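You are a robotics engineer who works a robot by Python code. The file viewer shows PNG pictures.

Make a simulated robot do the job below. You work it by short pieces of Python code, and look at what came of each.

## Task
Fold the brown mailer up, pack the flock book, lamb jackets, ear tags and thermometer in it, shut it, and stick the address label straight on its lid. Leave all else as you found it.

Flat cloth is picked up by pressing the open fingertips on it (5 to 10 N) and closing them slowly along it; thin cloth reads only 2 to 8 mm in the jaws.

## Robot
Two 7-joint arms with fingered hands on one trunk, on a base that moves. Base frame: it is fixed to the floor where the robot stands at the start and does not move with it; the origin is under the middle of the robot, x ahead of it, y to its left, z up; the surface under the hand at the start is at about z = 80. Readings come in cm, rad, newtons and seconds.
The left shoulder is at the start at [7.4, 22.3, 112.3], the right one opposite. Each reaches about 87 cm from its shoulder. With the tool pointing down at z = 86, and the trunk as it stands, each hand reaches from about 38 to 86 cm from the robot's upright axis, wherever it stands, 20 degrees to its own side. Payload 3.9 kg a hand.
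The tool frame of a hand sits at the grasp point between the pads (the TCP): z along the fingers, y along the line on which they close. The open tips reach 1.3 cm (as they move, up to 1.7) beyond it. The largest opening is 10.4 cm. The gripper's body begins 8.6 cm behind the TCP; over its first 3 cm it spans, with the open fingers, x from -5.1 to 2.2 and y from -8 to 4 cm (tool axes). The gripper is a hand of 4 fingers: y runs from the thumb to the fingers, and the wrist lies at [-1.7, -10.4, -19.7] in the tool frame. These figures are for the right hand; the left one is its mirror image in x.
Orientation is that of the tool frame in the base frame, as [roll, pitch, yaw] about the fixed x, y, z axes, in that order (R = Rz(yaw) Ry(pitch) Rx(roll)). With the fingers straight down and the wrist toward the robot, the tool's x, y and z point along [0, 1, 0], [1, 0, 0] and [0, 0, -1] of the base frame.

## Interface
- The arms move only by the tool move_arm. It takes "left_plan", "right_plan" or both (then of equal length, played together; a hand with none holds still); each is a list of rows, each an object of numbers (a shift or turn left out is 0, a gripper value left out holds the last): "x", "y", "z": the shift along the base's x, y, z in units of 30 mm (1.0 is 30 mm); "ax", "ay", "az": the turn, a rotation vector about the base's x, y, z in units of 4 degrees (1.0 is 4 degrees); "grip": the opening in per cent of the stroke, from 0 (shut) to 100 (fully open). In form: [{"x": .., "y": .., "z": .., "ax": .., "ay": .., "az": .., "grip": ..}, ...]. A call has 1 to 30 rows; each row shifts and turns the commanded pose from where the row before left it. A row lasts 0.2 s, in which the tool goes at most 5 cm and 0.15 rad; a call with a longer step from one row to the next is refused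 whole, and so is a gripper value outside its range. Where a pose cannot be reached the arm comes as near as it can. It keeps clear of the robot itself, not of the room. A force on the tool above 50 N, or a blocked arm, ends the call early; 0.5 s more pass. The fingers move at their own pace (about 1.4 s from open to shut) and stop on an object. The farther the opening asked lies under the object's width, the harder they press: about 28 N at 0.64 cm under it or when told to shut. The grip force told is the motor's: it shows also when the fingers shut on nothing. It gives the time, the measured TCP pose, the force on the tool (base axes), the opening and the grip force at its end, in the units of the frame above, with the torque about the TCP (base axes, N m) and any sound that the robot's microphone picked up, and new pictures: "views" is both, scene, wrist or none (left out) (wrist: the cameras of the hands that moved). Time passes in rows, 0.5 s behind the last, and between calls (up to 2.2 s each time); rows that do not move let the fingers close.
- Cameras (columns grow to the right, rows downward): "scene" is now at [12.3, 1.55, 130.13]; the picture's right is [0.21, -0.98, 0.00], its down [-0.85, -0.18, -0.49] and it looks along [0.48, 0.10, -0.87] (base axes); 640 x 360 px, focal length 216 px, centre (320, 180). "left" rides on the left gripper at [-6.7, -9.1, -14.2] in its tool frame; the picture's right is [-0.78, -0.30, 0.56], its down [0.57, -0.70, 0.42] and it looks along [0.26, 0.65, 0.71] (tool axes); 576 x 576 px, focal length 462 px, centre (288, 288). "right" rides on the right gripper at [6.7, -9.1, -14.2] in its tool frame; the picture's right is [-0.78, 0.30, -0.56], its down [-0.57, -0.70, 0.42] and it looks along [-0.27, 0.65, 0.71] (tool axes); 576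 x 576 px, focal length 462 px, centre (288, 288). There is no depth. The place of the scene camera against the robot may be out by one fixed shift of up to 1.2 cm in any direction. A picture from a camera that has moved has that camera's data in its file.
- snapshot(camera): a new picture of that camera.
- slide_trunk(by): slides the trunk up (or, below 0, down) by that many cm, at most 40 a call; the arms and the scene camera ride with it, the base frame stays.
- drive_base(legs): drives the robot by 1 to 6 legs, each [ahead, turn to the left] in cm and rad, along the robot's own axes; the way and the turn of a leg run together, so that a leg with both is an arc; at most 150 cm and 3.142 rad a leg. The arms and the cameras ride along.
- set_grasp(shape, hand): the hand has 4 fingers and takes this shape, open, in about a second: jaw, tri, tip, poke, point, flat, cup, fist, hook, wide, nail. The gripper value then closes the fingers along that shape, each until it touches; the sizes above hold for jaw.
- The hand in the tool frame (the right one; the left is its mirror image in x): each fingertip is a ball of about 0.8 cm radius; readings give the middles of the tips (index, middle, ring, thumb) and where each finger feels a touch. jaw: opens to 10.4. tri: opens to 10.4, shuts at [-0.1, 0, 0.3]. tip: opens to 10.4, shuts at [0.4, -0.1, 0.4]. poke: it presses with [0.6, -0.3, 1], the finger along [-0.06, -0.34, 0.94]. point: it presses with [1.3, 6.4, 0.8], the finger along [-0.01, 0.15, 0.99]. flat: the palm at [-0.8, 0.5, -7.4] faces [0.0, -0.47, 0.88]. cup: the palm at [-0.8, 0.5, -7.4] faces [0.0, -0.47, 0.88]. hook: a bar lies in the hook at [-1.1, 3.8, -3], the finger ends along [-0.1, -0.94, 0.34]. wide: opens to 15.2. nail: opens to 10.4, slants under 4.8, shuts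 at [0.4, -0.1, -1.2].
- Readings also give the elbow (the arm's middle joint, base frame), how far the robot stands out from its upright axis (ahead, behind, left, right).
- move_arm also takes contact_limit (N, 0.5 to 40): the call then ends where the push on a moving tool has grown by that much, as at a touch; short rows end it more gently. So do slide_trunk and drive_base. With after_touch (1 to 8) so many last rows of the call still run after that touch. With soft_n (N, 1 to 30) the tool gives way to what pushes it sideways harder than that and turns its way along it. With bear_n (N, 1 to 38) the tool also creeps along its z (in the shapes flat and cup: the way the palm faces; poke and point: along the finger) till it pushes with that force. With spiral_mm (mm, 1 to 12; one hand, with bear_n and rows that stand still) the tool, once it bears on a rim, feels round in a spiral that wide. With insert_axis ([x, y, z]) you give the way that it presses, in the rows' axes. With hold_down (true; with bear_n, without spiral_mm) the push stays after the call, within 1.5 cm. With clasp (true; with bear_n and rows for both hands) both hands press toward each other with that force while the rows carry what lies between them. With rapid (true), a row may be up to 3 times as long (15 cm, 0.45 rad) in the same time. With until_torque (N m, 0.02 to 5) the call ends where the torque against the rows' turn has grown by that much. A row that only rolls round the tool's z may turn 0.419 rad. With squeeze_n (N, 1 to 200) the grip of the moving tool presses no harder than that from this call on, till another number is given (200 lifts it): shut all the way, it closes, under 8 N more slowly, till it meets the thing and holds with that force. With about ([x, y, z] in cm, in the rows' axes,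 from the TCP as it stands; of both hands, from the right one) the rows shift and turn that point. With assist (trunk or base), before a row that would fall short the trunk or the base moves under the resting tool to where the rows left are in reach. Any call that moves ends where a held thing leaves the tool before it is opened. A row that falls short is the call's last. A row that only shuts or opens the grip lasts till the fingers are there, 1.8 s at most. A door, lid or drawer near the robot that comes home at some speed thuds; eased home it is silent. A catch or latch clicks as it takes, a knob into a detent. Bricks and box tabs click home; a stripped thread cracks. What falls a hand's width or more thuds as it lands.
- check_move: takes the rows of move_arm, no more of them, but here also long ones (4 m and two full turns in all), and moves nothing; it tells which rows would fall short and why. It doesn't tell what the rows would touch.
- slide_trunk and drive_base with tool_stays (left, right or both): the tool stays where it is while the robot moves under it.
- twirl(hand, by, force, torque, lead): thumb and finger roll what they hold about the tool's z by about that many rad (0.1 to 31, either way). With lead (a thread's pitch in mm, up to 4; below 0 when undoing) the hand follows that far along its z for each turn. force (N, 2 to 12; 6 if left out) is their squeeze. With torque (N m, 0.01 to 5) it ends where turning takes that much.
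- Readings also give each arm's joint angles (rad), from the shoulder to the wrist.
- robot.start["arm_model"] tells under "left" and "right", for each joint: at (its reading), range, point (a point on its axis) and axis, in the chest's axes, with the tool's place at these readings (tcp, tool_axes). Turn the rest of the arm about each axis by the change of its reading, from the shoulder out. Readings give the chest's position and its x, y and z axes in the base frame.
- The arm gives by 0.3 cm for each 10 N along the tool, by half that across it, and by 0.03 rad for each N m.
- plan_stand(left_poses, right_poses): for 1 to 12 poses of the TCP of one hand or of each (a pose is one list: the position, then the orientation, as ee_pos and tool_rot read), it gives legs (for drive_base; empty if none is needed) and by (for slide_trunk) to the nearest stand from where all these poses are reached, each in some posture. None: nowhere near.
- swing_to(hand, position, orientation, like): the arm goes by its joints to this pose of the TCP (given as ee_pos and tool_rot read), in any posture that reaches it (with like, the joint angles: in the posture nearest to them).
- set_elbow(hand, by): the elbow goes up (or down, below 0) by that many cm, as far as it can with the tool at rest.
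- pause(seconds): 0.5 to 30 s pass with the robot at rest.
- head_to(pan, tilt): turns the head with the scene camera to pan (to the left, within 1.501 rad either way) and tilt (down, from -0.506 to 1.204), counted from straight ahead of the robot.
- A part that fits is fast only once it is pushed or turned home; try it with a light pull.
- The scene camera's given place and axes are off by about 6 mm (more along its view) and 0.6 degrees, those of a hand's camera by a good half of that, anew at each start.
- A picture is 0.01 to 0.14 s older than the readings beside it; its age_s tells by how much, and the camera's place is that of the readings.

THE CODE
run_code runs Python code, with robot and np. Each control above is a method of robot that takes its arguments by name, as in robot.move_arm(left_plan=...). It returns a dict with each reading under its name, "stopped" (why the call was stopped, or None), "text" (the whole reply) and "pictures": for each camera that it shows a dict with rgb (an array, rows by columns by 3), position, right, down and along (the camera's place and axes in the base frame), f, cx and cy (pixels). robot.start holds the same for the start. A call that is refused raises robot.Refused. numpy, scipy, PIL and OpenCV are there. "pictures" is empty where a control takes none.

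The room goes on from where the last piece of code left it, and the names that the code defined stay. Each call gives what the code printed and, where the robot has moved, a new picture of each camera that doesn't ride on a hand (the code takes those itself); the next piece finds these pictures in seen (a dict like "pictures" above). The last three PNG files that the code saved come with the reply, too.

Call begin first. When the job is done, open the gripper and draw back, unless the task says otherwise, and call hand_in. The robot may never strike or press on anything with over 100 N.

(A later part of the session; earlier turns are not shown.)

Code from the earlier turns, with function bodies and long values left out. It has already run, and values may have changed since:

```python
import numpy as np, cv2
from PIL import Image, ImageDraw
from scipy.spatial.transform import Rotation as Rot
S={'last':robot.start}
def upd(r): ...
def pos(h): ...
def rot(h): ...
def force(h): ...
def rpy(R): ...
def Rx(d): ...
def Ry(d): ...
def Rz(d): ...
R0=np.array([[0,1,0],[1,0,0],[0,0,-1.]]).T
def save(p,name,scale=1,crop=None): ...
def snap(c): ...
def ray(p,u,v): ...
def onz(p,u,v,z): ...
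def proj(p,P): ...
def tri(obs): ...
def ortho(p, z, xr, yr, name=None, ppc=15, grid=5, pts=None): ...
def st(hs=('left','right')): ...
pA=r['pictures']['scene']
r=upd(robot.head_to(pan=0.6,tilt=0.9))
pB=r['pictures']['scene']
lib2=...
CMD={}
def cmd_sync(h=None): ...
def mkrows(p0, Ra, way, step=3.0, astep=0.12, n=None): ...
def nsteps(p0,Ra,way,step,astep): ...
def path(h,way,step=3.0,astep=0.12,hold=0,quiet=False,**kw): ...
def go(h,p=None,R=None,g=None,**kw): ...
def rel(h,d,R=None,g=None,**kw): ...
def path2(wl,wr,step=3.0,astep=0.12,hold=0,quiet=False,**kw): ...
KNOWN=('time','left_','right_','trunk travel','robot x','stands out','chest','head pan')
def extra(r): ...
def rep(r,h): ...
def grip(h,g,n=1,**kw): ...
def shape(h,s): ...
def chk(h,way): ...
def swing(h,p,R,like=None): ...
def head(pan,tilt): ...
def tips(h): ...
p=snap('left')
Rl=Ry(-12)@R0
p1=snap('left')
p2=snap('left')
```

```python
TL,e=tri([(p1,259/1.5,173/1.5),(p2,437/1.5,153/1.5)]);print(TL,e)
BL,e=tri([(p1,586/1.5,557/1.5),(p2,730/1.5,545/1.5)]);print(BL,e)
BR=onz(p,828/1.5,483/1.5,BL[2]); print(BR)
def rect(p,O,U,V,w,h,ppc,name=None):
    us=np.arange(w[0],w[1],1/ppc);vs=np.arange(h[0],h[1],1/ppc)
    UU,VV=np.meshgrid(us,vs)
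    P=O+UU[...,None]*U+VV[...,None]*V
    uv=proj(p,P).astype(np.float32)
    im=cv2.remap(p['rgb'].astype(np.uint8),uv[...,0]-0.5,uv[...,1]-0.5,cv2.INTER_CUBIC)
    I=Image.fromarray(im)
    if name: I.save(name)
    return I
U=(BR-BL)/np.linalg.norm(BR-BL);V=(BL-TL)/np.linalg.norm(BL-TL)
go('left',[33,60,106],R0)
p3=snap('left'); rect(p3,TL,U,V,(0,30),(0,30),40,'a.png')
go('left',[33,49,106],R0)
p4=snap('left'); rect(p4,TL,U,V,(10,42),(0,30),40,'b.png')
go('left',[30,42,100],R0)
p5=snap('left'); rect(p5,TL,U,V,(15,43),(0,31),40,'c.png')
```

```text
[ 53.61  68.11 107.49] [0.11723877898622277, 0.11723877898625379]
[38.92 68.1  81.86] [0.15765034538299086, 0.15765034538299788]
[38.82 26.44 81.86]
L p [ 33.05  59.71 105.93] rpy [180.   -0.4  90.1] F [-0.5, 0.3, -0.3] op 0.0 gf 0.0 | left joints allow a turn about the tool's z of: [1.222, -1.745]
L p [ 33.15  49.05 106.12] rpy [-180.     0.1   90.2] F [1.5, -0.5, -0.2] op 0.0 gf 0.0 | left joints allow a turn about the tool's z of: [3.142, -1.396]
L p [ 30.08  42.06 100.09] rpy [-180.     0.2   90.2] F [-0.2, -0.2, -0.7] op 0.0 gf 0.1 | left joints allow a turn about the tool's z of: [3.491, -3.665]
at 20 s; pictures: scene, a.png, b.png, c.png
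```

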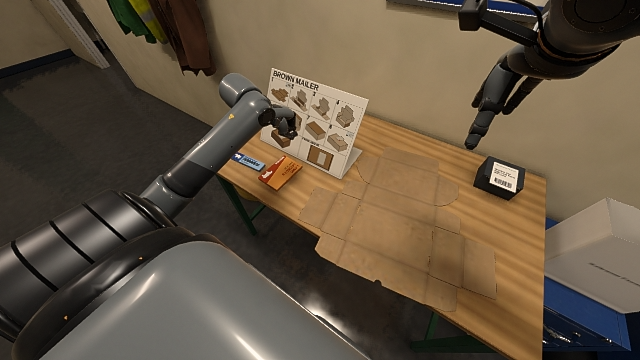

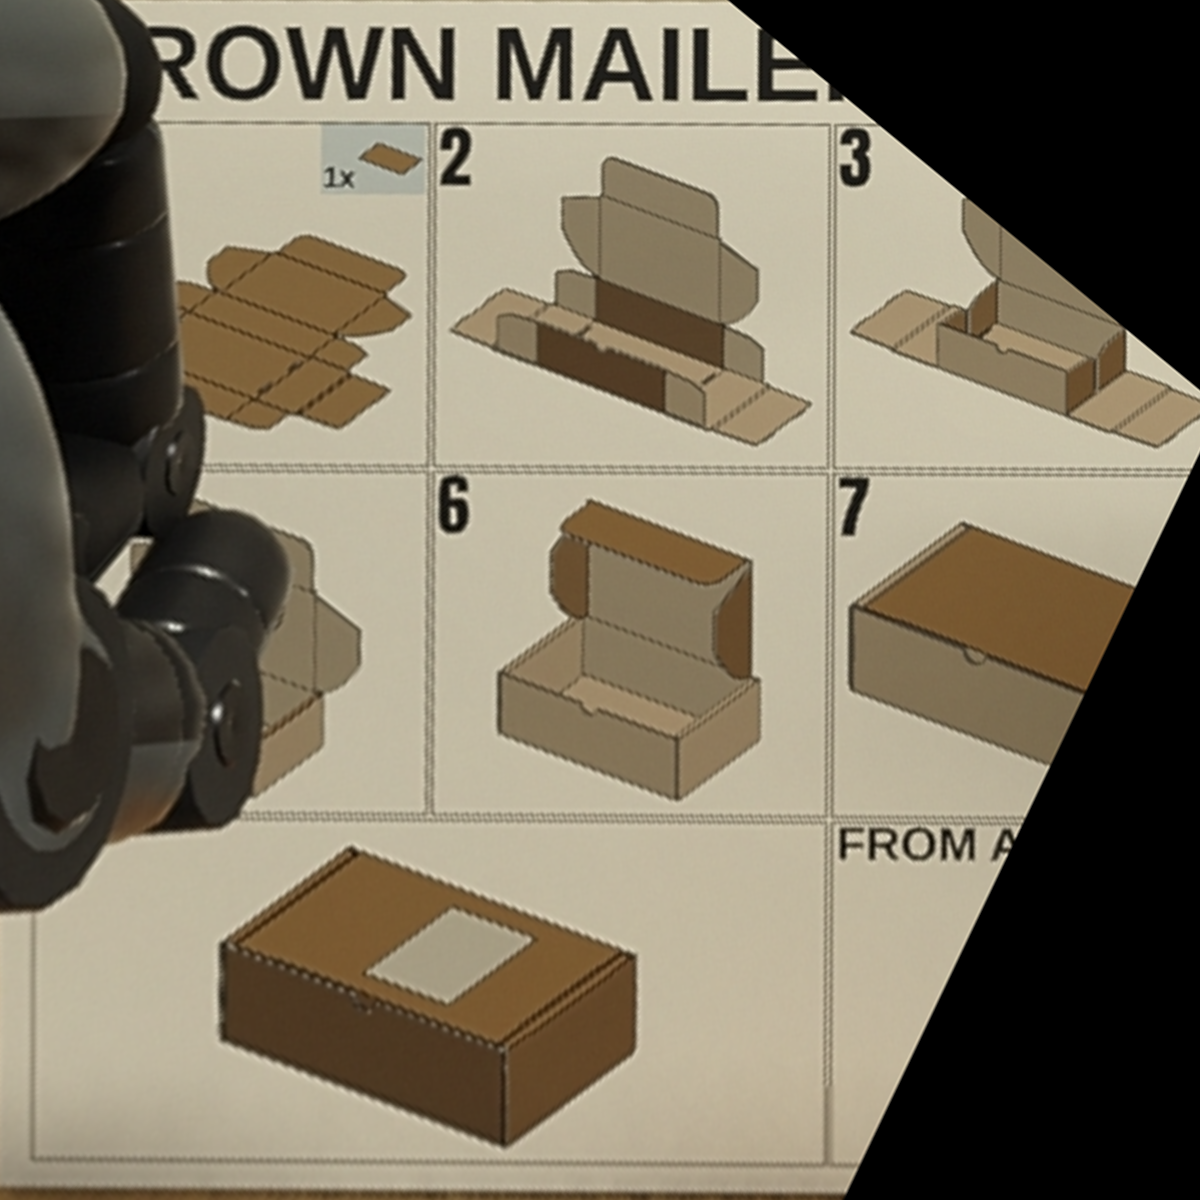

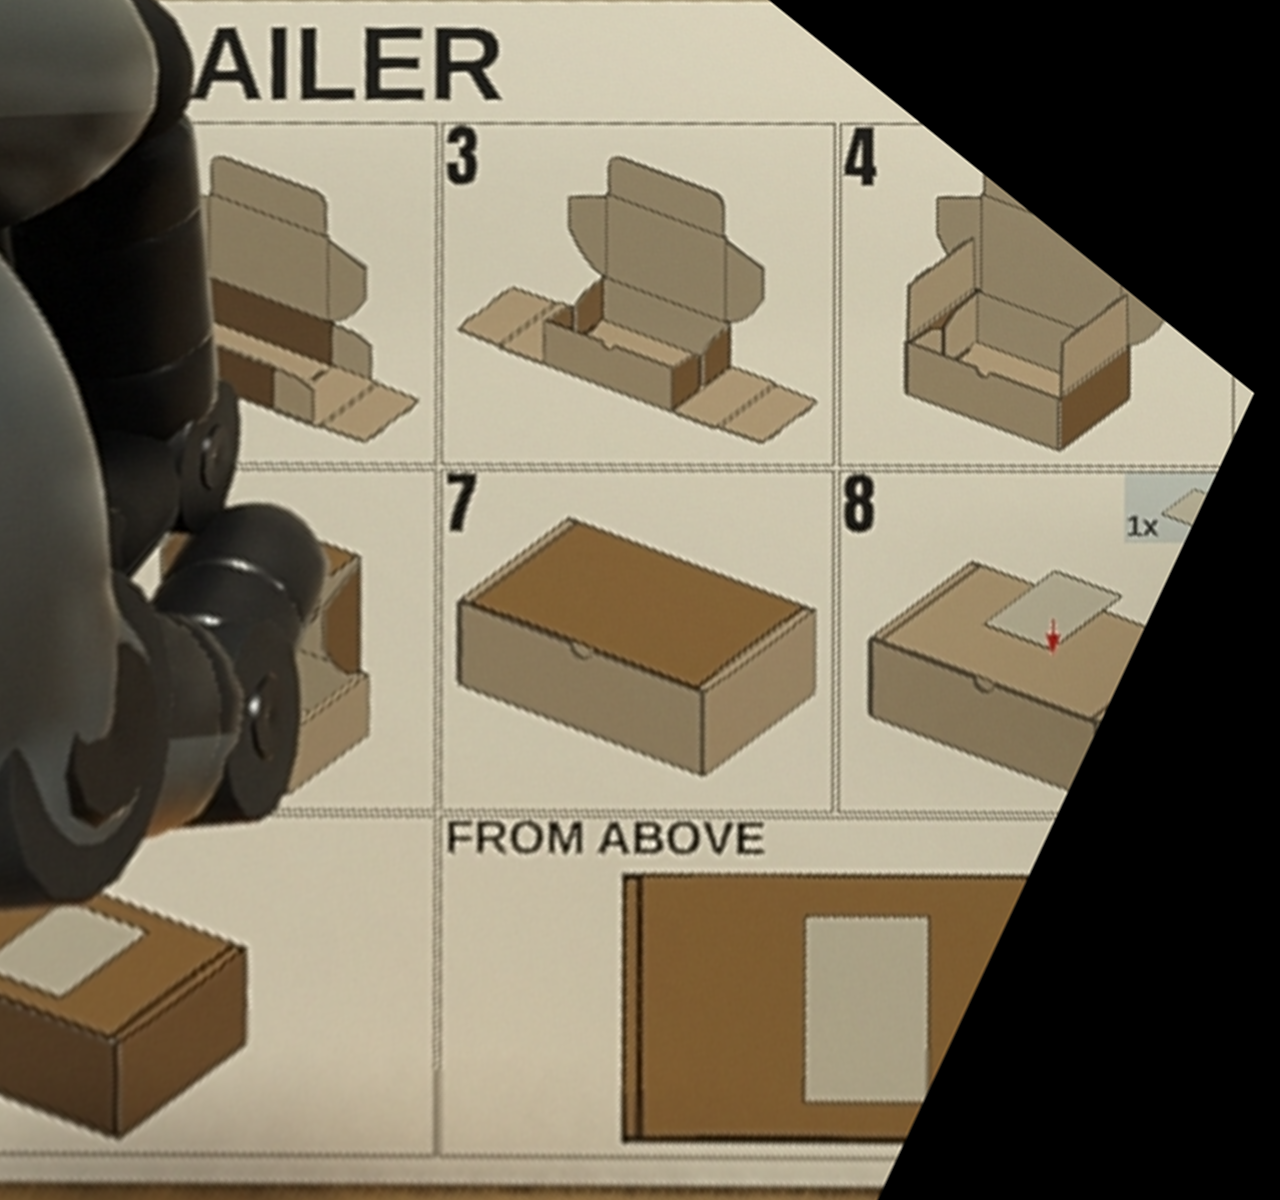

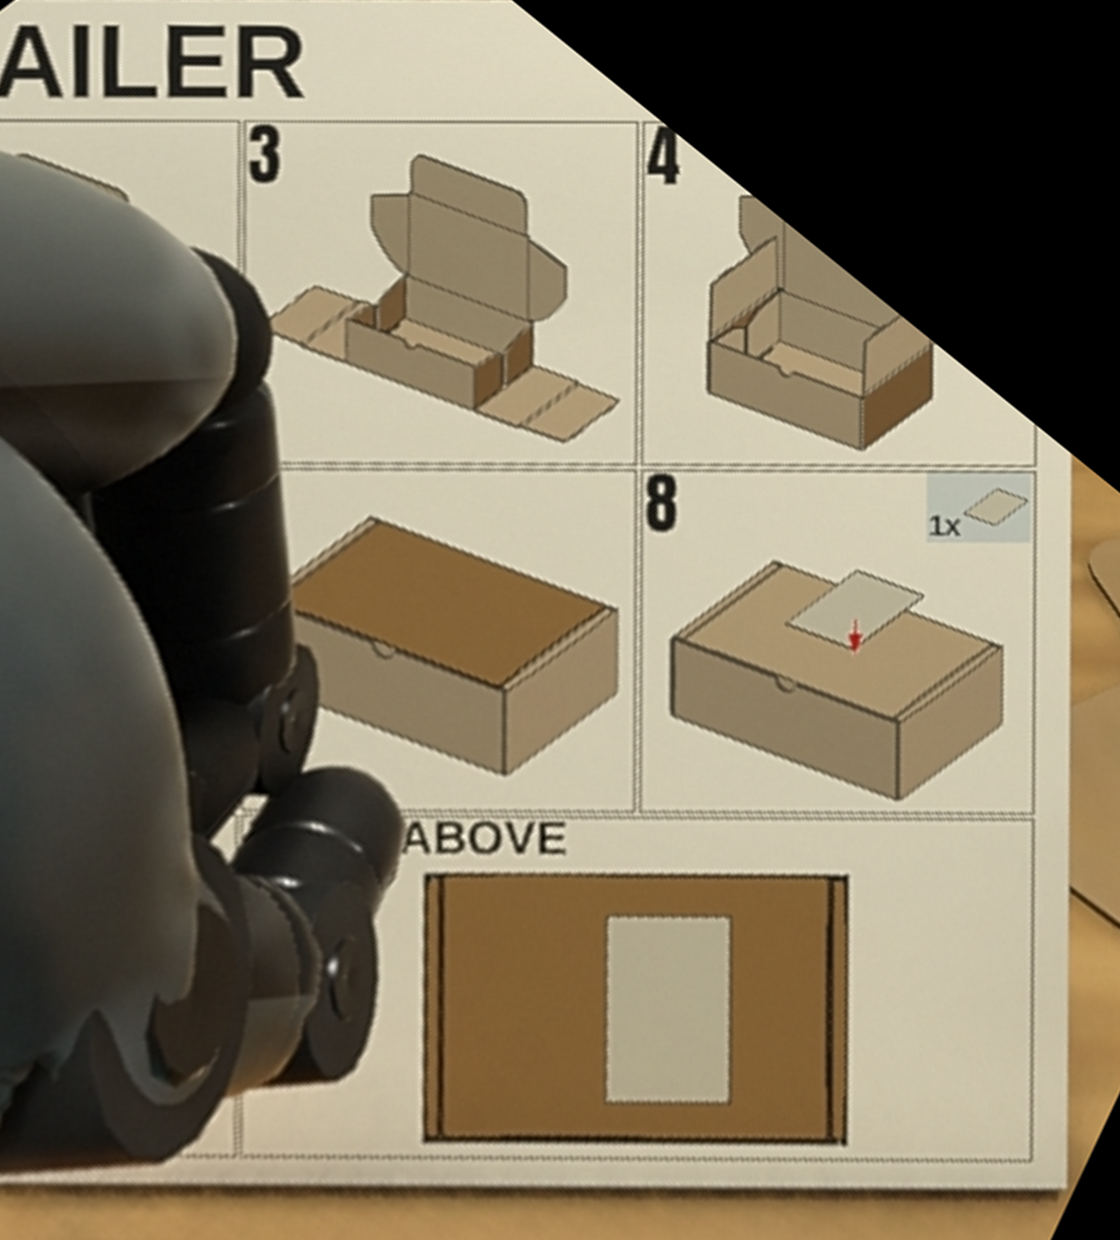

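```python
go('left',[28,45,125],R0)
Rl=Ry(20)@R0
chk('left',[([50,50,128],Rl)])
r=upd(robot.drive_base(legs=[[12,0]])); st(); print(r['robot x, y, heading'])
chk('left',[([62,66,122],Rl)])
```

```text
L p [ 27.98  44.81 125.07] rpy [-179.9    0.    89.8] F [-0.4, 0.0, -0.1] op 0.0 gf 0.1 | left joints allow a turn about the tool's z of: [1.571, -1.396]
left hand would fall short: row 1 (row 1: the arm is stretched; short by 3.1 cm and 0.052 rad; no clear posture reaches the last pose from here; it does with the base 10.0 cm ahead and 0.0 to the left and the trunk moved by 15.0; it does with the tool turned by [0.349, -0.367, -0.122] rad about the base axes; with assist the robot looks for a place from which the rows are in reach)
left fingertips at the last pose, as now bent (base frame): [[51.4, 49.5, 133.4], [51.2, 51.4, 133.5], [51.1, 53.3, 134.0], [52.2, 48.1, 129.2]]
left p [ 40.33  45.02 124.96] rpy [-179.7    0.    89.8] F [0.7, 0.1, 0.4] open 0.0 gf 0.1 q [ 0.16  1.25  0.54  2.07  1.31 -1.73  0.36] elb [  4.65  49.8  119.89]
right p [ 43.14  -1.28 123.8 ] rpy [-180.    -0.1   90. ] F [0.6, -0.7, 0.2] open 10.36 gf 0.0 q [ 1.58  0.93 -0.94  1.84 -1.9   1.68 -1.97] elb [ 25.98 -35.96 135.34]
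t 24.1 stopped None
[-7.65, -0.22, 0.005]
left hand would fall short: row 1 (row 1: the arm is stretched; short by 9.2 cm and 0.105 rad; no clear posture reaches the last pose from here; it does with the base 20.0 cm ahead and 0.0 to the left and the trunk moved by 15.0; with assist the robot looks for a place from which the rows are in reach)
left fingertips at the last pose, as now bent (base frame): [[63.2, 65.1, 127.4], [63.0, 67.0, 127.5], [62.9, 68.9, 128.1], [64.0, 63.7, 123.2]]
at 24 s; pictures: scene
```

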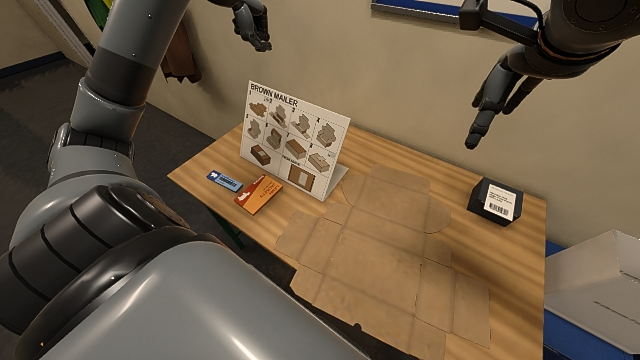

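```python
chk('left',[([62,52,120],Ry(5)@R0)])
go('left',[62,52,120],Ry(5)@R0)
p6=snap('left'); save(p6,'a.png',1.5)
ortho(p6,82,(50,90),(25,90),'o.png',ppc=18)
```

```text
every row is in reach
left fingertips at the last pose, as now bent (base frame): [[61.7, 51.1, 125.6], [61.5, 53.0, 125.6], [61.2, 54.9, 126.2], [63.6, 49.7, 121.7]]
L p [ 61.9   51.89 119.7 ] rpy [-175.1   -0.1   90. ] F [-0.5, -0.5, 0.1] op 0.0 gf 0.0 | left joints allow a turn about the tool's z of: [0.175, -1.396]
at 27 s; pictures: scene, a.png, o.png
```

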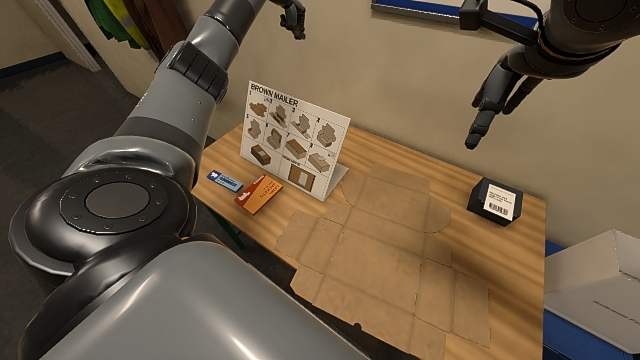

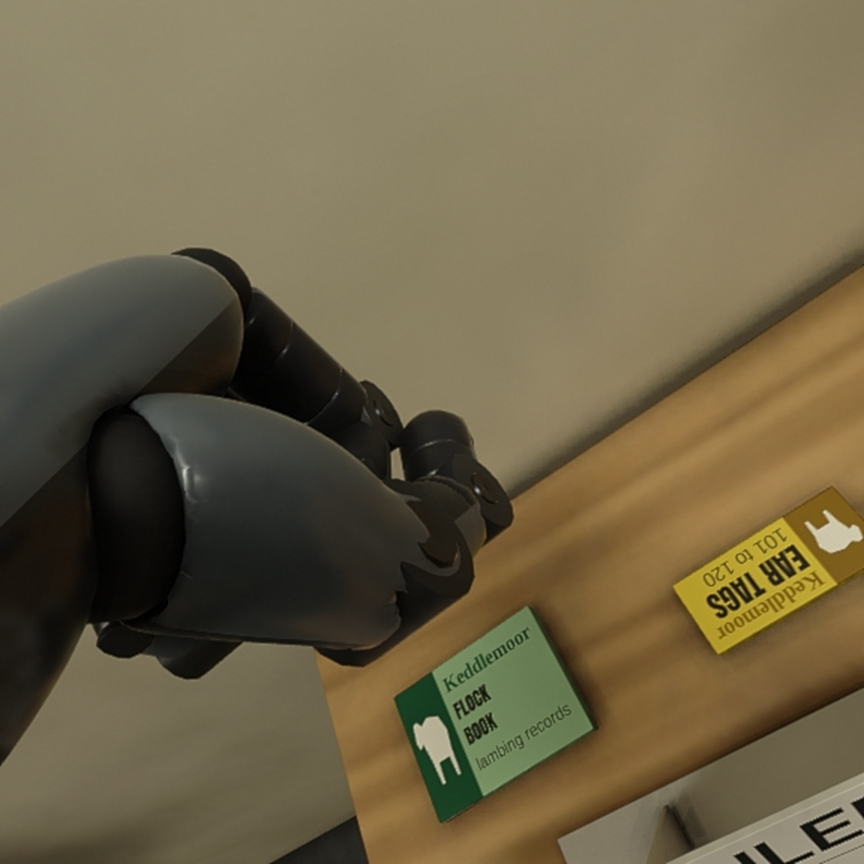

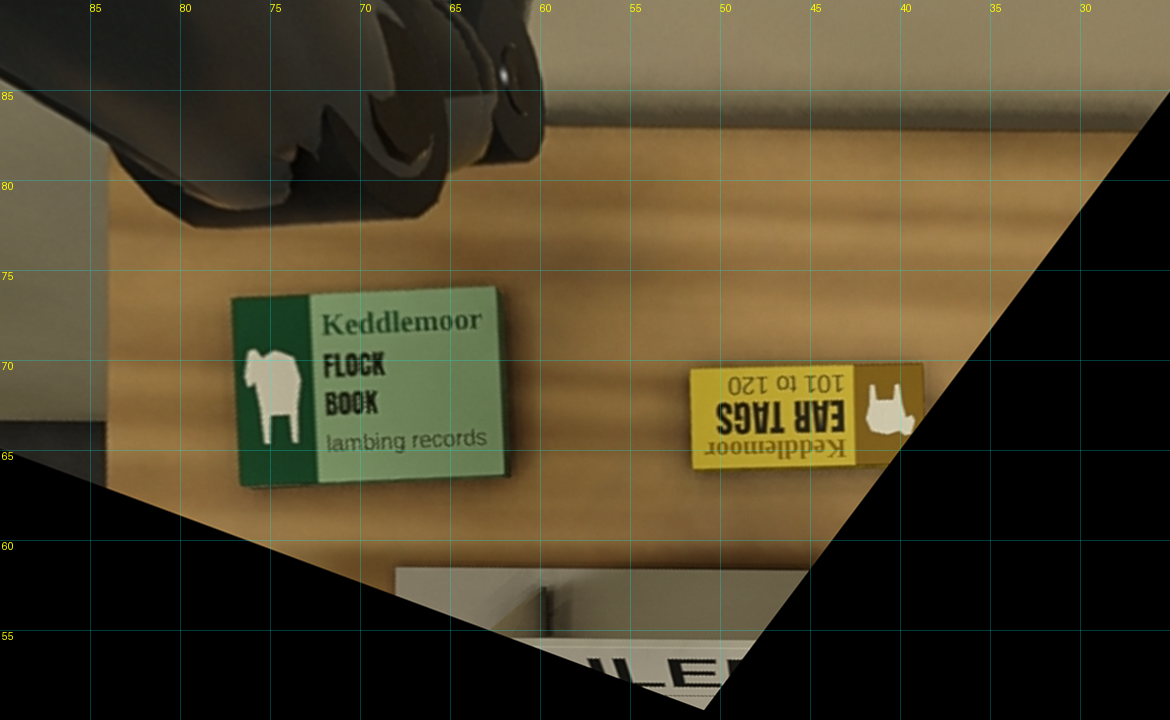

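```python
go('left',[38,40,124],R0)
shape('right','fist')
r=upd(robot.drive_base(legs=[[-20,0]])); print(r['robot x, y, heading'])
go('left',[15,25,124],R0)
go('right',[15,-15,124],R0)
r=upd(robot.slide_trunk(by=-10)); st()
pl=snap('left');pr=snap('right')
save(pl,'a.png',1.5);save(pr,'b.png',1.5)
ps=head(0,0.9)
```

```text
L p [ 37.77  40.06 124.43] rpy [179.5   0.   89.7] F [0.3, -0.7, 0.2] op 0.0 gf 0.0 | left joints allow a turn about the tool's z of: [1.92, -1.222]
right fist [[0.79, -0.49, -5.43], [-1.06, -0.79, -4.92], [-2.96, -1.08, -5.48], [2.31, 1.76, -1.82]] []
[-27.23, 0.07, -0.002]
L p [ 14.68  24.88 124.47] rpy [179.7  -0.1  90.2] F [0.2, 0.2, -0.2] op 0.0 gf 0.2 | left joints allow a turn about the tool's z of: [2.967, -2.094]
R p [ 15.13 -15.05 123.89] rpy [179.9   0.   90.1] F [-0.1, -0.3, -0.4] op 0.0 gf 0.0 | right joints allow a turn about the tool's z of: [5.411, -0.698]
left p [ 14.67  24.9  114.57] rpy [179.7  -0.1  90.2] F [0.1, -0.3, -0.3] open 0.0 gf 0.0 q [-0.39  1.77  0.94  2.51  1.6  -1.36  1.02] elb [-20.4   50.21 124.62]
right p [ 15.07 -14.93 113.94] rpy [179.9   0.   90.1] F [0.2, 0.3, -0.5] open 0.0 gf 0.2 q [ 1.31  1.55 -0.67  2.23 -1.62  1.55 -2.1 ] elb [ -7.51 -47.45 125.64]
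t 37.7 stopped None
at 39 s; pictures: scene, a.png, b.png
```

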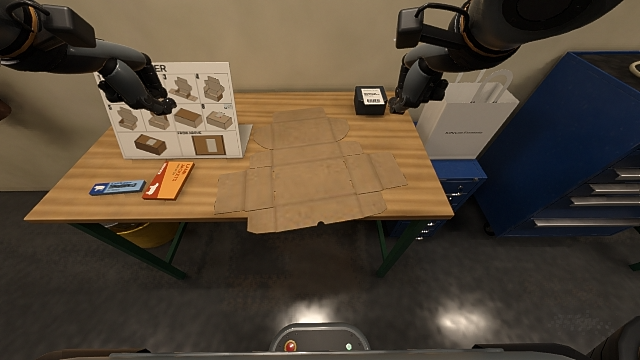

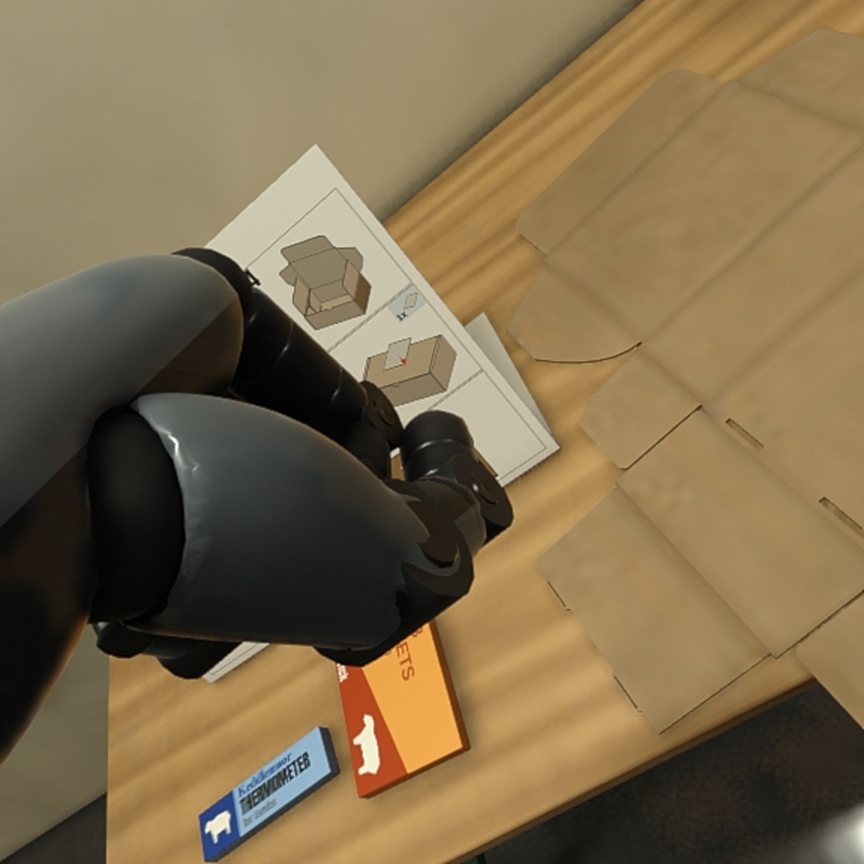

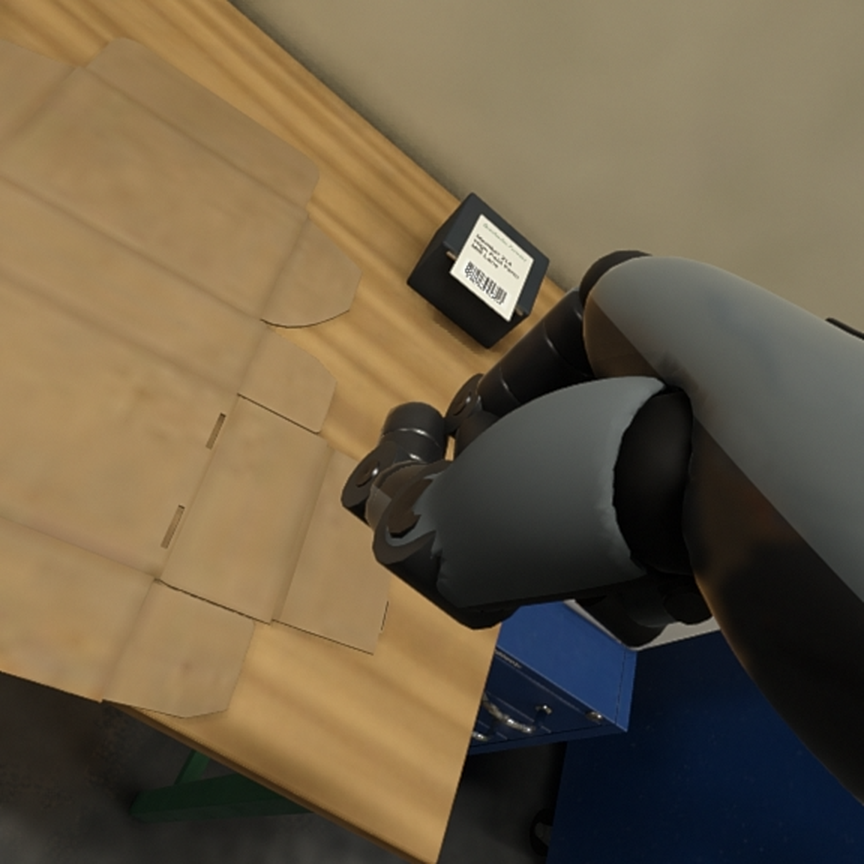

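```python
shape('right','poke')
go('right',[21,-30,86],R0)
def touch(h,d,lim=3,step=0.3,**kw):
    return rel(h,d,step=step,contact_limit=lim,**kw)
r=touch('right',[0,0,-7],2)
r=upd(robot.pause(seconds=0.5)); rep(r,'right'); print(tips('right'))
print(r['text'])
rel('right',[0,0,4])
go('right',[28,0,85],R0)
r=touch('right',[0,0,-6],2)
r=upd(robot.pause(seconds=0.5)); rep(r,'right'); print(tips('right'))
ps=snap('scene'); pr2=snap('right'); save(pr2,'a.png',1.5); save(ps,'b.png',3,(160,60,520,300))
```

```text
right poke [[0.72, 0.03, 0.33], [-1.13, -0.3, -4.42], [-2.99, -0.69, -4.8], [1.29, -0.07, -3.69]] []
R p [ 20.85 -29.94  85.91] rpy [179.9   0.   90.1] F [0.2, 0.6, 0.1] op 0.0 gf 0.2 | right joints allow a turn about the tool's z of: [5.76, -0.175]
R p [ 21.   -29.97  81.16] rpy [179.9   0.   90.1] F [-0.7, -0.2, -0.5] op 0.0 gf 0.0 | right_touch: [[1.16, 0.28, 1.09], -, -, -] ; right joints allow a turn about the tool's z of: [5.76, -0.175] ; stopped in row 18 (right hand): the force on the tool changed by as much as was asked; the commanded pose now lies on the row's line, as far along as the tool got
R p [ 21.   -29.96  81.16] rpy [179.9   0.   90.1] F [0.4, -0.9, 0.4] op 0.0 gf 0.1 | right_touch: [[1.05, 0.28, 1.11], -, -, -]
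[[ 21.03 -29.24  80.83]
 [ 20.62 -31.04  85.65]
 [ 20.24 -32.93  86.56]
 [ 20.62 -29.17  85.17]]
time: 48.2
left_ee_pos: [14.65, 25.05, 114.51]
left_tool_rot: [3.137, -0.001, 1.575]
left_contact_force: [0.2, -0.3, -0.8]
left_mean force: [0.28, 0.08, 0.24]
left_wrist_torque: [-0.02, 0.0, 0.0]
left_opening: 0.0
left_gripper_force: 0.0
left_shape: fist
left_fingertips: [[-0.82, -0.53, -5.63], [1.08, -0.72, -5.66], [2.97, -1.07, -6.06], [-2.13, 1.66, -1.9]]
left_joint angles: [-0.386, 1.772, 0.944, 2.51, 1.604, -1.365, 1.025]
left_elbow: [-20.29, 50.37, 124.27]
right_ee_pos: [21.0, -29.96, 81.16]
right_tool_rot: [3.139, 0.0, 1.572]
right_contact_force: [0.4, -0.9, 0.4]
right_mean force: [0.24, -0.31, 0.74]
right_wrist_torque: [0.02, -0.01, -0.01]
right_opening: 0.0
right_gripper_force: 0.1
right_shape: poke
right_fingertips: [[0.72, 0.03, 0.33], [-1.08, -0.37, -4.49], [-2.97, -0.75, -5.4], [0.79, -0.37, -4.01]]
right_touch: [[1.05, 0.28, 1.11], -, -, -]
right_joint angles: [0.656, 1.614, -1.065, 2.025, -2.272, 0.672, -2.147]
right_elbow: [-12.24, -50.31, 118.81]
trunk travel left (down, up): [-62.0, 32.0]
robot x, y, heading: [-27.24, 0.07, -0.002]
stands out: [52.8, 23.5, 57.6, 57.5]
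chest position: [-27.69, 0.06, 116.59]
chest axes: [[1.0, 0.0018, 0.0], [-0.0018, 1.0, 0.0], [0.0, 0.0, 1.0]]
head pan, tilt: [0.002, 0.901]
R p [ 20.79 -29.85  85.29] rpy [179.9   0.1  90.1] F [-0.4, -0.1, 0.1] op 0.0 gf 0.1 | right joints allow a turn about the tool's z of: [5.76, -0.175]
R p [28.14  0.04 84.96] rpy [179.9   0.   90.1] F [-0.5, -0.8, -0.5] op 0.0 gf 0.0 | right joints allow a turn about the tool's z of: [2.618, -0.698]
R p [28.14 -0.07 81.43] rpy [179.9   0.   90.1] F [-0.6, 0.0, 0.4] op 0.0 gf 0.1 | right_touch: [[1.15, 0.28, 1.08], -, -, -] ; right joints allow a turn about the tool's z of: [2.269, -0.698] ; stopped in row 14 (right hand): the force on the tool changed by as much as was asked; the commanded pose now lies on the row's line, as far along as the tool got
R p [28.17  0.03 81.45] rpy [179.9   0.   90.1] F [0.4, 0.3, 0.5] op 0.0 gf 0.0 | right_touch: [[1.02, 0.31, 1.16], -, -, -]
[[28.2   0.75 81.12]
 [27.79 -1.05 85.94]
 [27.41 -2.94 86.85]
 [27.79  0.82 85.46]]
at 56 s; pictures: scene, a.png, b.png
```

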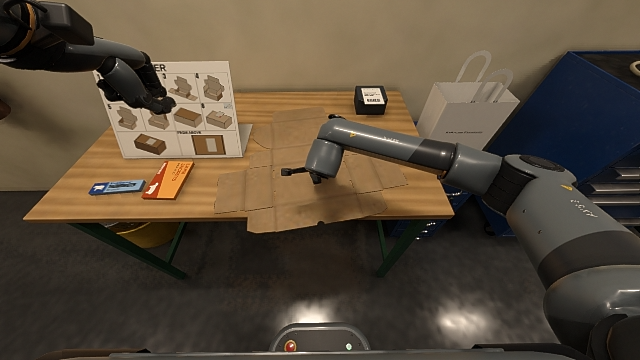

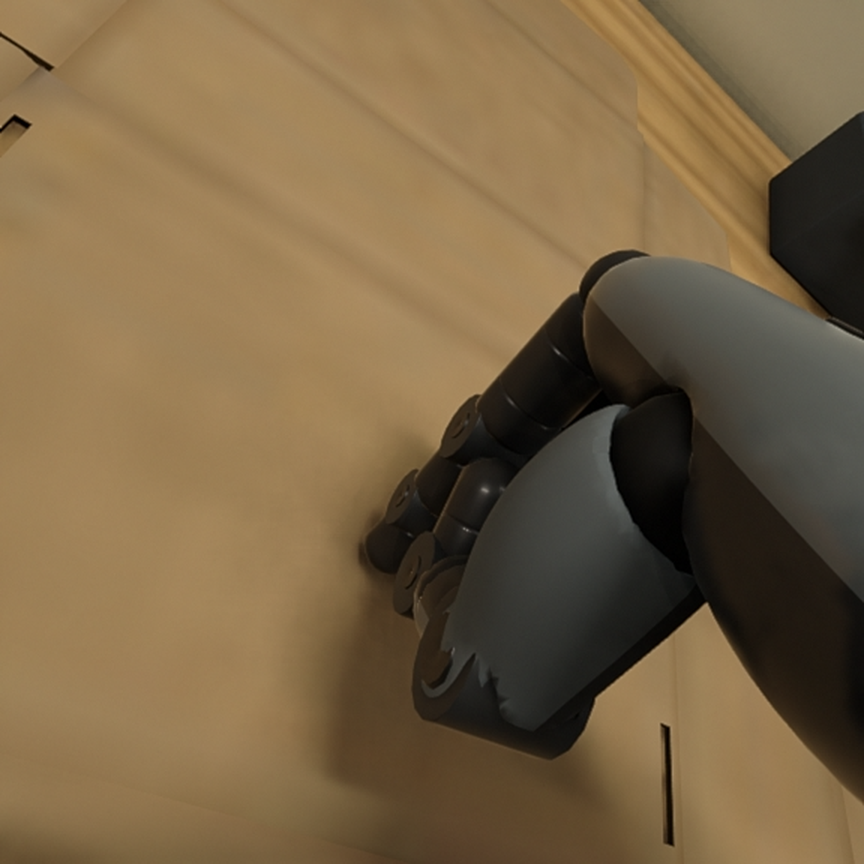

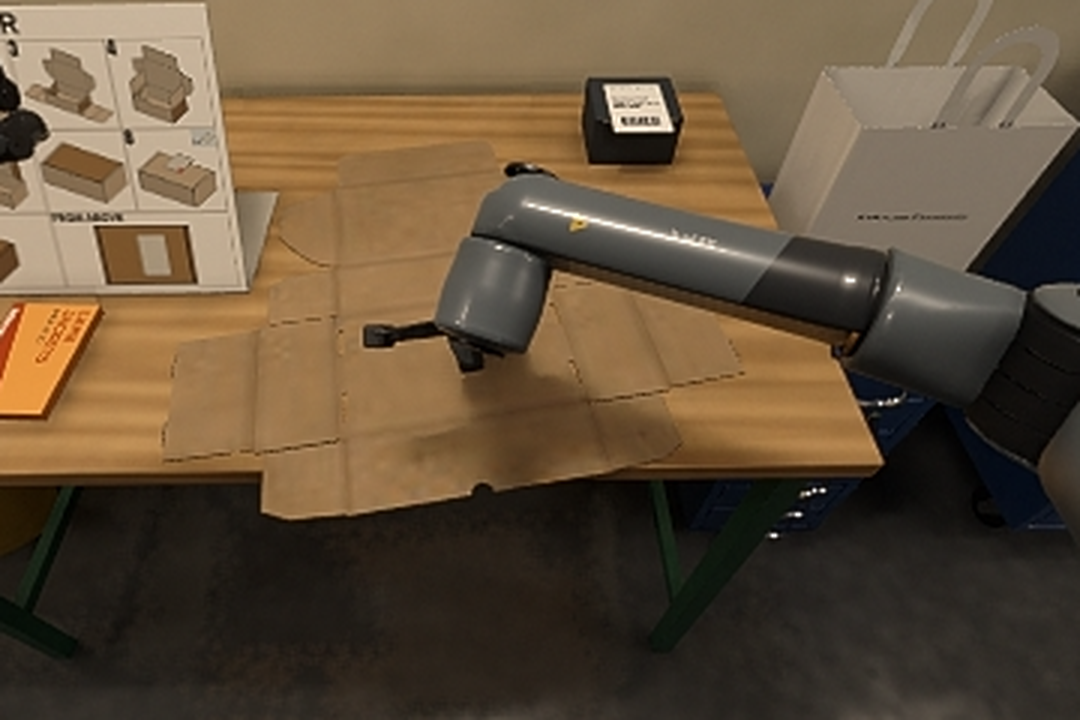

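```python
go('right',[25,-5,100],R0)
go('right',[20,-22,112],R0)
pr3=snap('right')
ortho(pl,80.3,(10,75),(-10,40),'a.png',ppc=18)
ortho(pr,80.3,(10,75),(-35,20),'b.png',ppc=18)
ortho(pr3,80.3,(10,75),(-35,20),'c.png',ppc=18)
```

```text
R p [24.84 -5.31 99.93] rpy [-179.6   -0.2   89.7] F [-0.1, 0.1, 1.0] op 0.0 gf 0.1 | right joints allow a turn about the tool's z of: [5.411, -0.698]
R p [ 20.2  -21.76 112.26] rpy [180.    0.3  90.2] F [0.7, 0.5, -0.9] op 0.0 gf 0.0 | right joints allow a turn about the tool's z of: [5.585, -0.524]
at 60 s; pictures: scene, a.png, b.png, c.png
```

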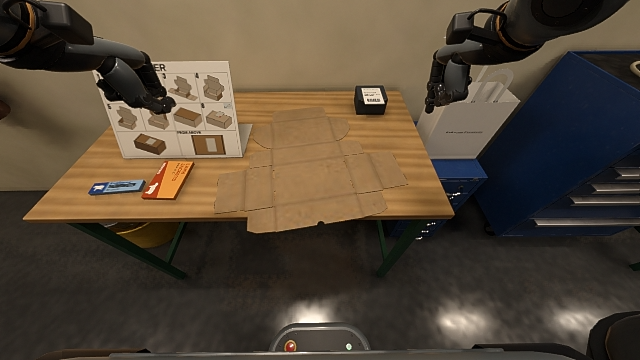

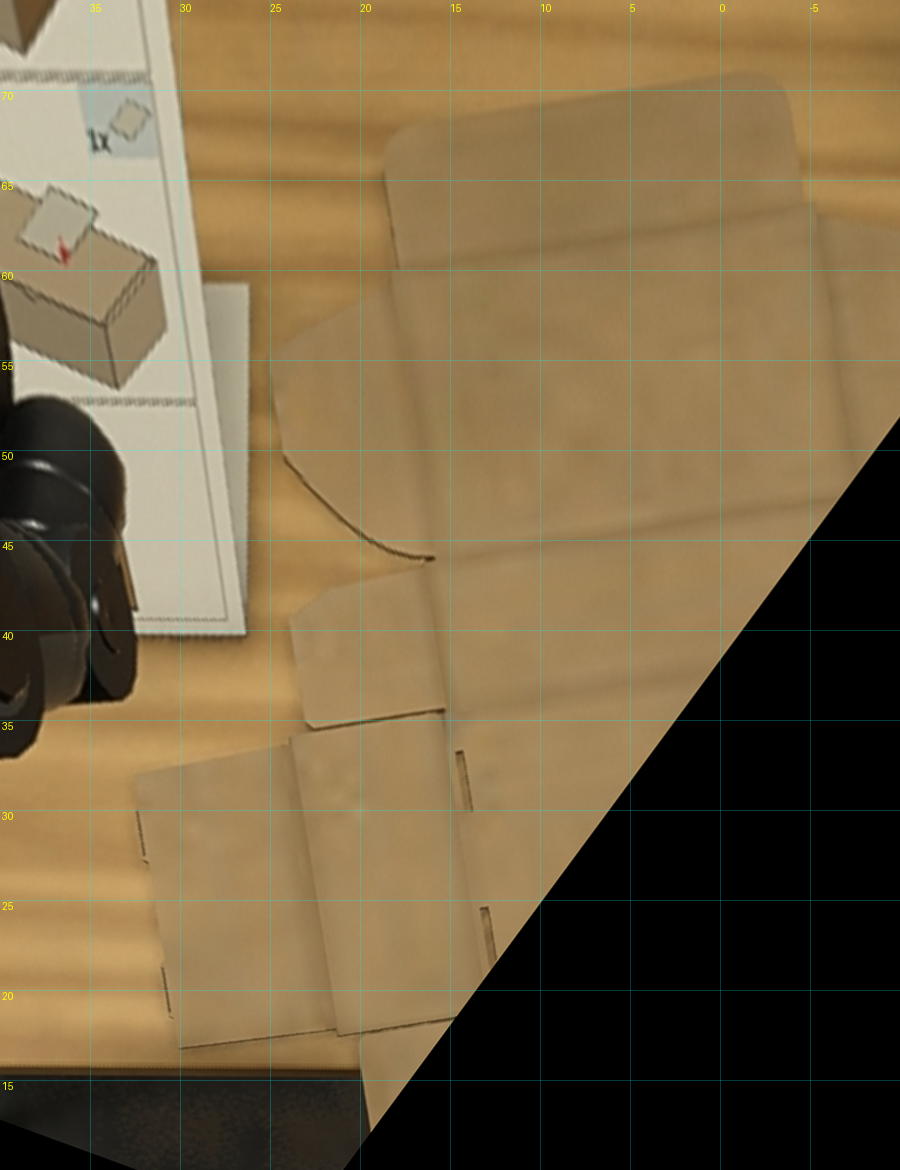

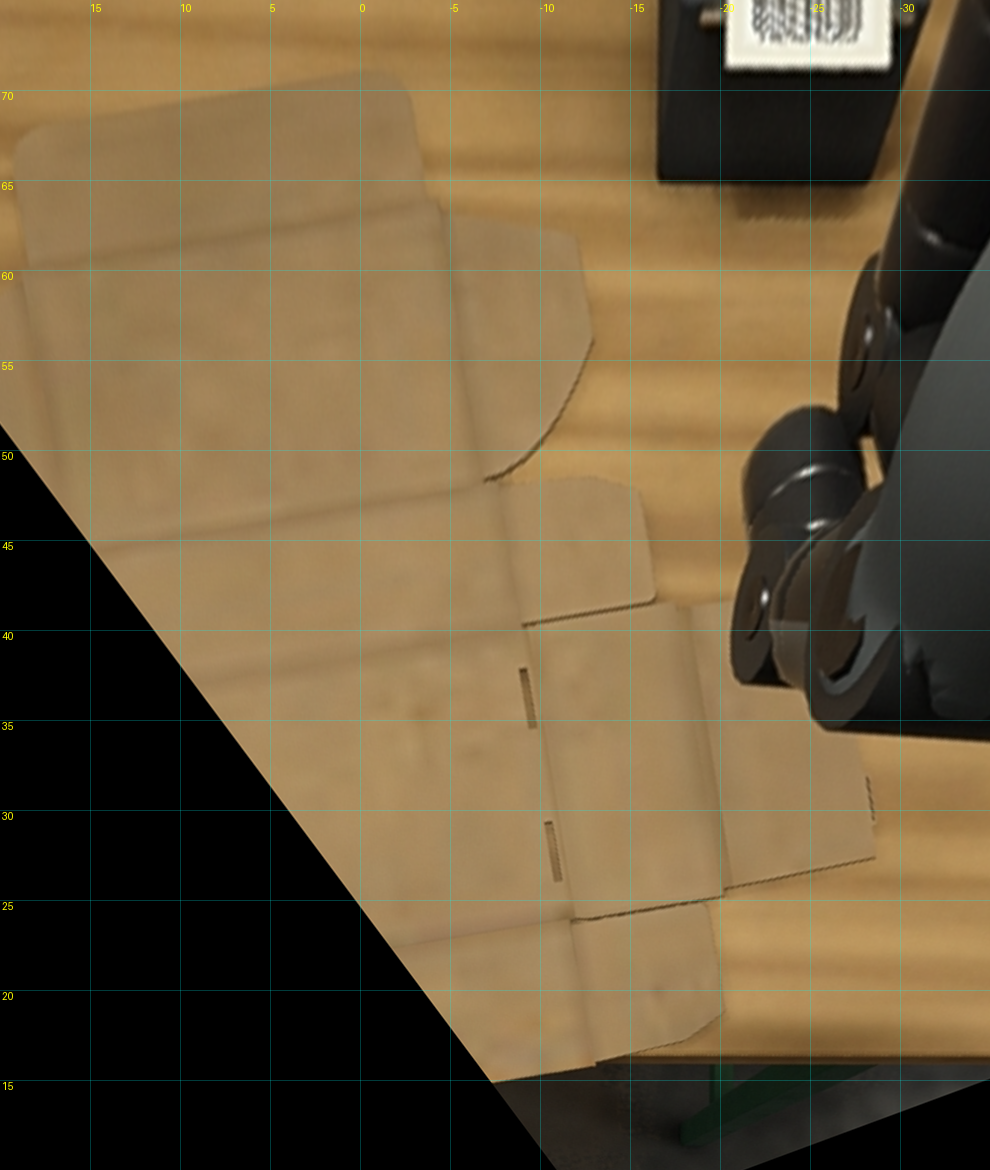

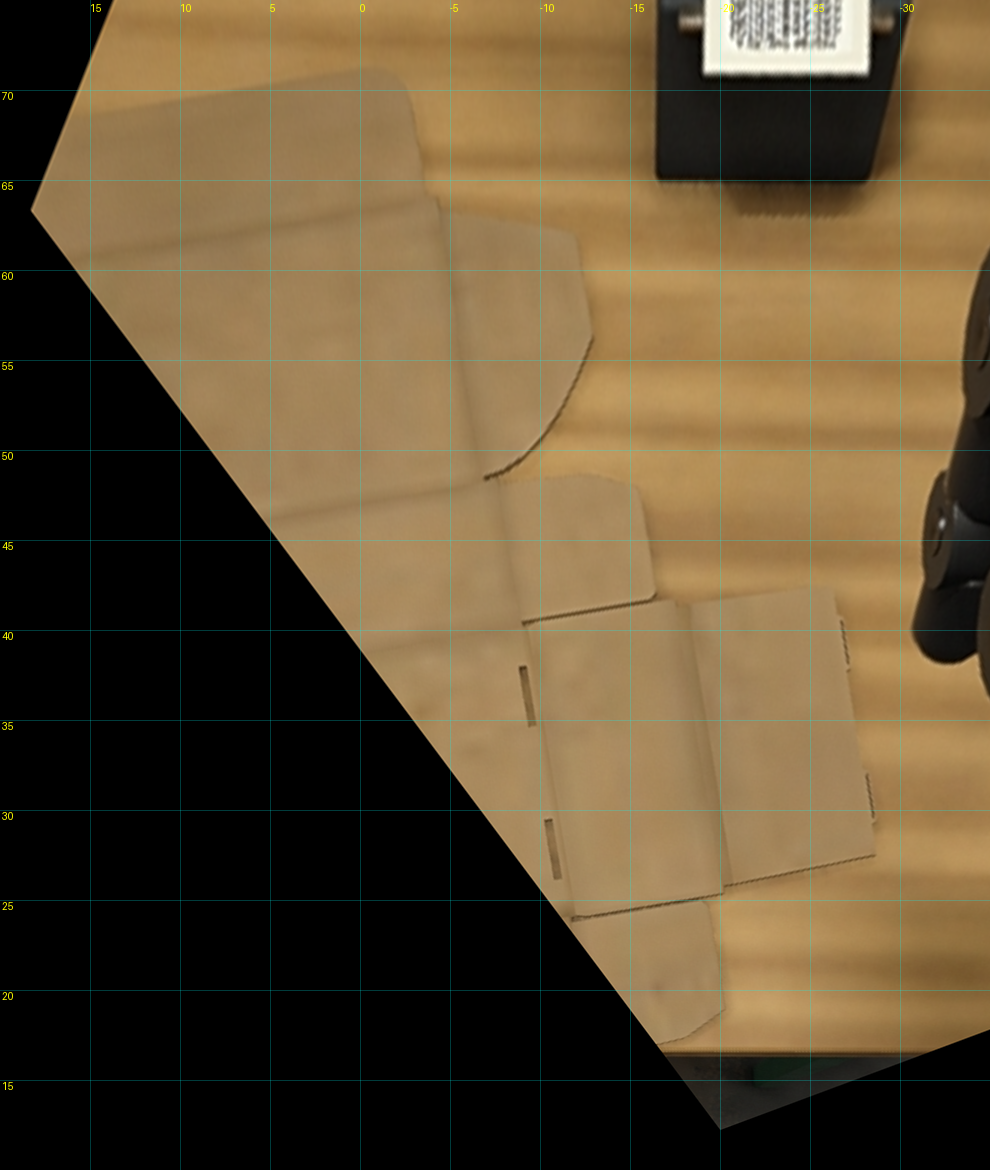

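```python
shape('left','poke')
r=upd(robot.drive_base(legs=[[-4,0]])); print(r['robot x, y, heading'])
PK={'right':np.array([0.72,0.03,0.33]),'left':np.array([-0.72,0.03,0.33])}
def tcp_for(tip,R,off): return np.array(tip,float)-R@np.array(off)
path2([(tcp_for([24,18.6,95],R0,PK['left']),R0),(tcp_for([26.9,18.6,83],R0,PK['left']),R0)],[(tcp_for([30,-15,95],R0,PK['right']),R0),(tcp_for([32.4,-15,83],R0,PK['right']),R0)])
st()
touch('left',[0,0,-3],2); touch('right',[0,0,-3],2)
print(tips('left')[0],tips('right')[0])
ps=snap('scene'); save(ps,'b.png',3,(160,60,520,300))
```

```text
left poke [[-0.64, -0.85, 0.05], [1.07, -0.32, -4.39], [3.05, -0.69, -4.81], [-1.85, 0.27, -3.54]] []
[-31.88, -0.03, 0.001]
L p [24.91 19.43 90.51] rpy [179.7  -0.1  90.2] F [0.2, 0.5, 0.0] op 0.0 gf 0.0 | left hand out of reach, approached as far as the arm can: row 11 (row 11: joint 1, 2 at its end (1 is at the shoulder); short by 2.3 cm and 0.0 rad) ; left joints allow a turn about the tool's z of: [0.524, 0.0] ; right joints allow a turn about the tool's z of: [2.443, -0.349]
R p [ 31.17 -15.65  87.96] rpy [-180.     0.3   90.2] F [0.6, -0.3, 0.0] op 0.0 gf 0.0 | left hand out of reach, approached as far as the arm can: row 11 (row 11: joint 1, 2 at its end (1 is at the shoulder); short by 2.3 cm and 0.0 rad) ; left joints allow a turn about the tool's z of: [0.524, 0.0] ; right joints allow a turn about the tool's z of: [2.443, -0.349]
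left p [24.91 19.43 90.51] rpy [179.7  -0.1  90.2] F [0.2, 0.5, 0.0] open 0.0 gf 0.0 q [-1.13  2.57  0.76  2.06  0.81 -0.61  1.74] elb [ -7.45  39.79 130.  ]
right p [ 31.17 -15.65  87.96] rpy [-180.     0.3   90.2] F [0.6, -0.3, 0.0] open 0.0 gf 0.0 q [ 0.96  1.02 -0.93  1.62 -2.26  1.11 -2.3 ] elb [ -2.83 -42.24 110.82]
t 66.0 stopped None
L p [24.81 19.46 90.29] rpy [179.7  -0.1  90.2] F [0.5, 0.0, 0.7] op 0.0 gf 0.0 | left hand out of reach, approached as far as the arm can: row 2 (row 2: joint 1, 2 at its end (1 is at the shoulder); short by 0.4 cm and 0.0 rad) ; left joints allow a turn about the tool's z of: [0.524, 0.0]
R p [ 31.26 -15.67  85.02] rpy [-180.     0.3   90.2] F [-0.1, -0.6, 0.7] op 0.0 gf 0.1 | right joints allow a turn about the tool's z of: [2.269, -0.349]
[23.29 18.87 90.68] [ 31.29 -14.95  84.69]
at 69 s; pictures: scene, b.png
```

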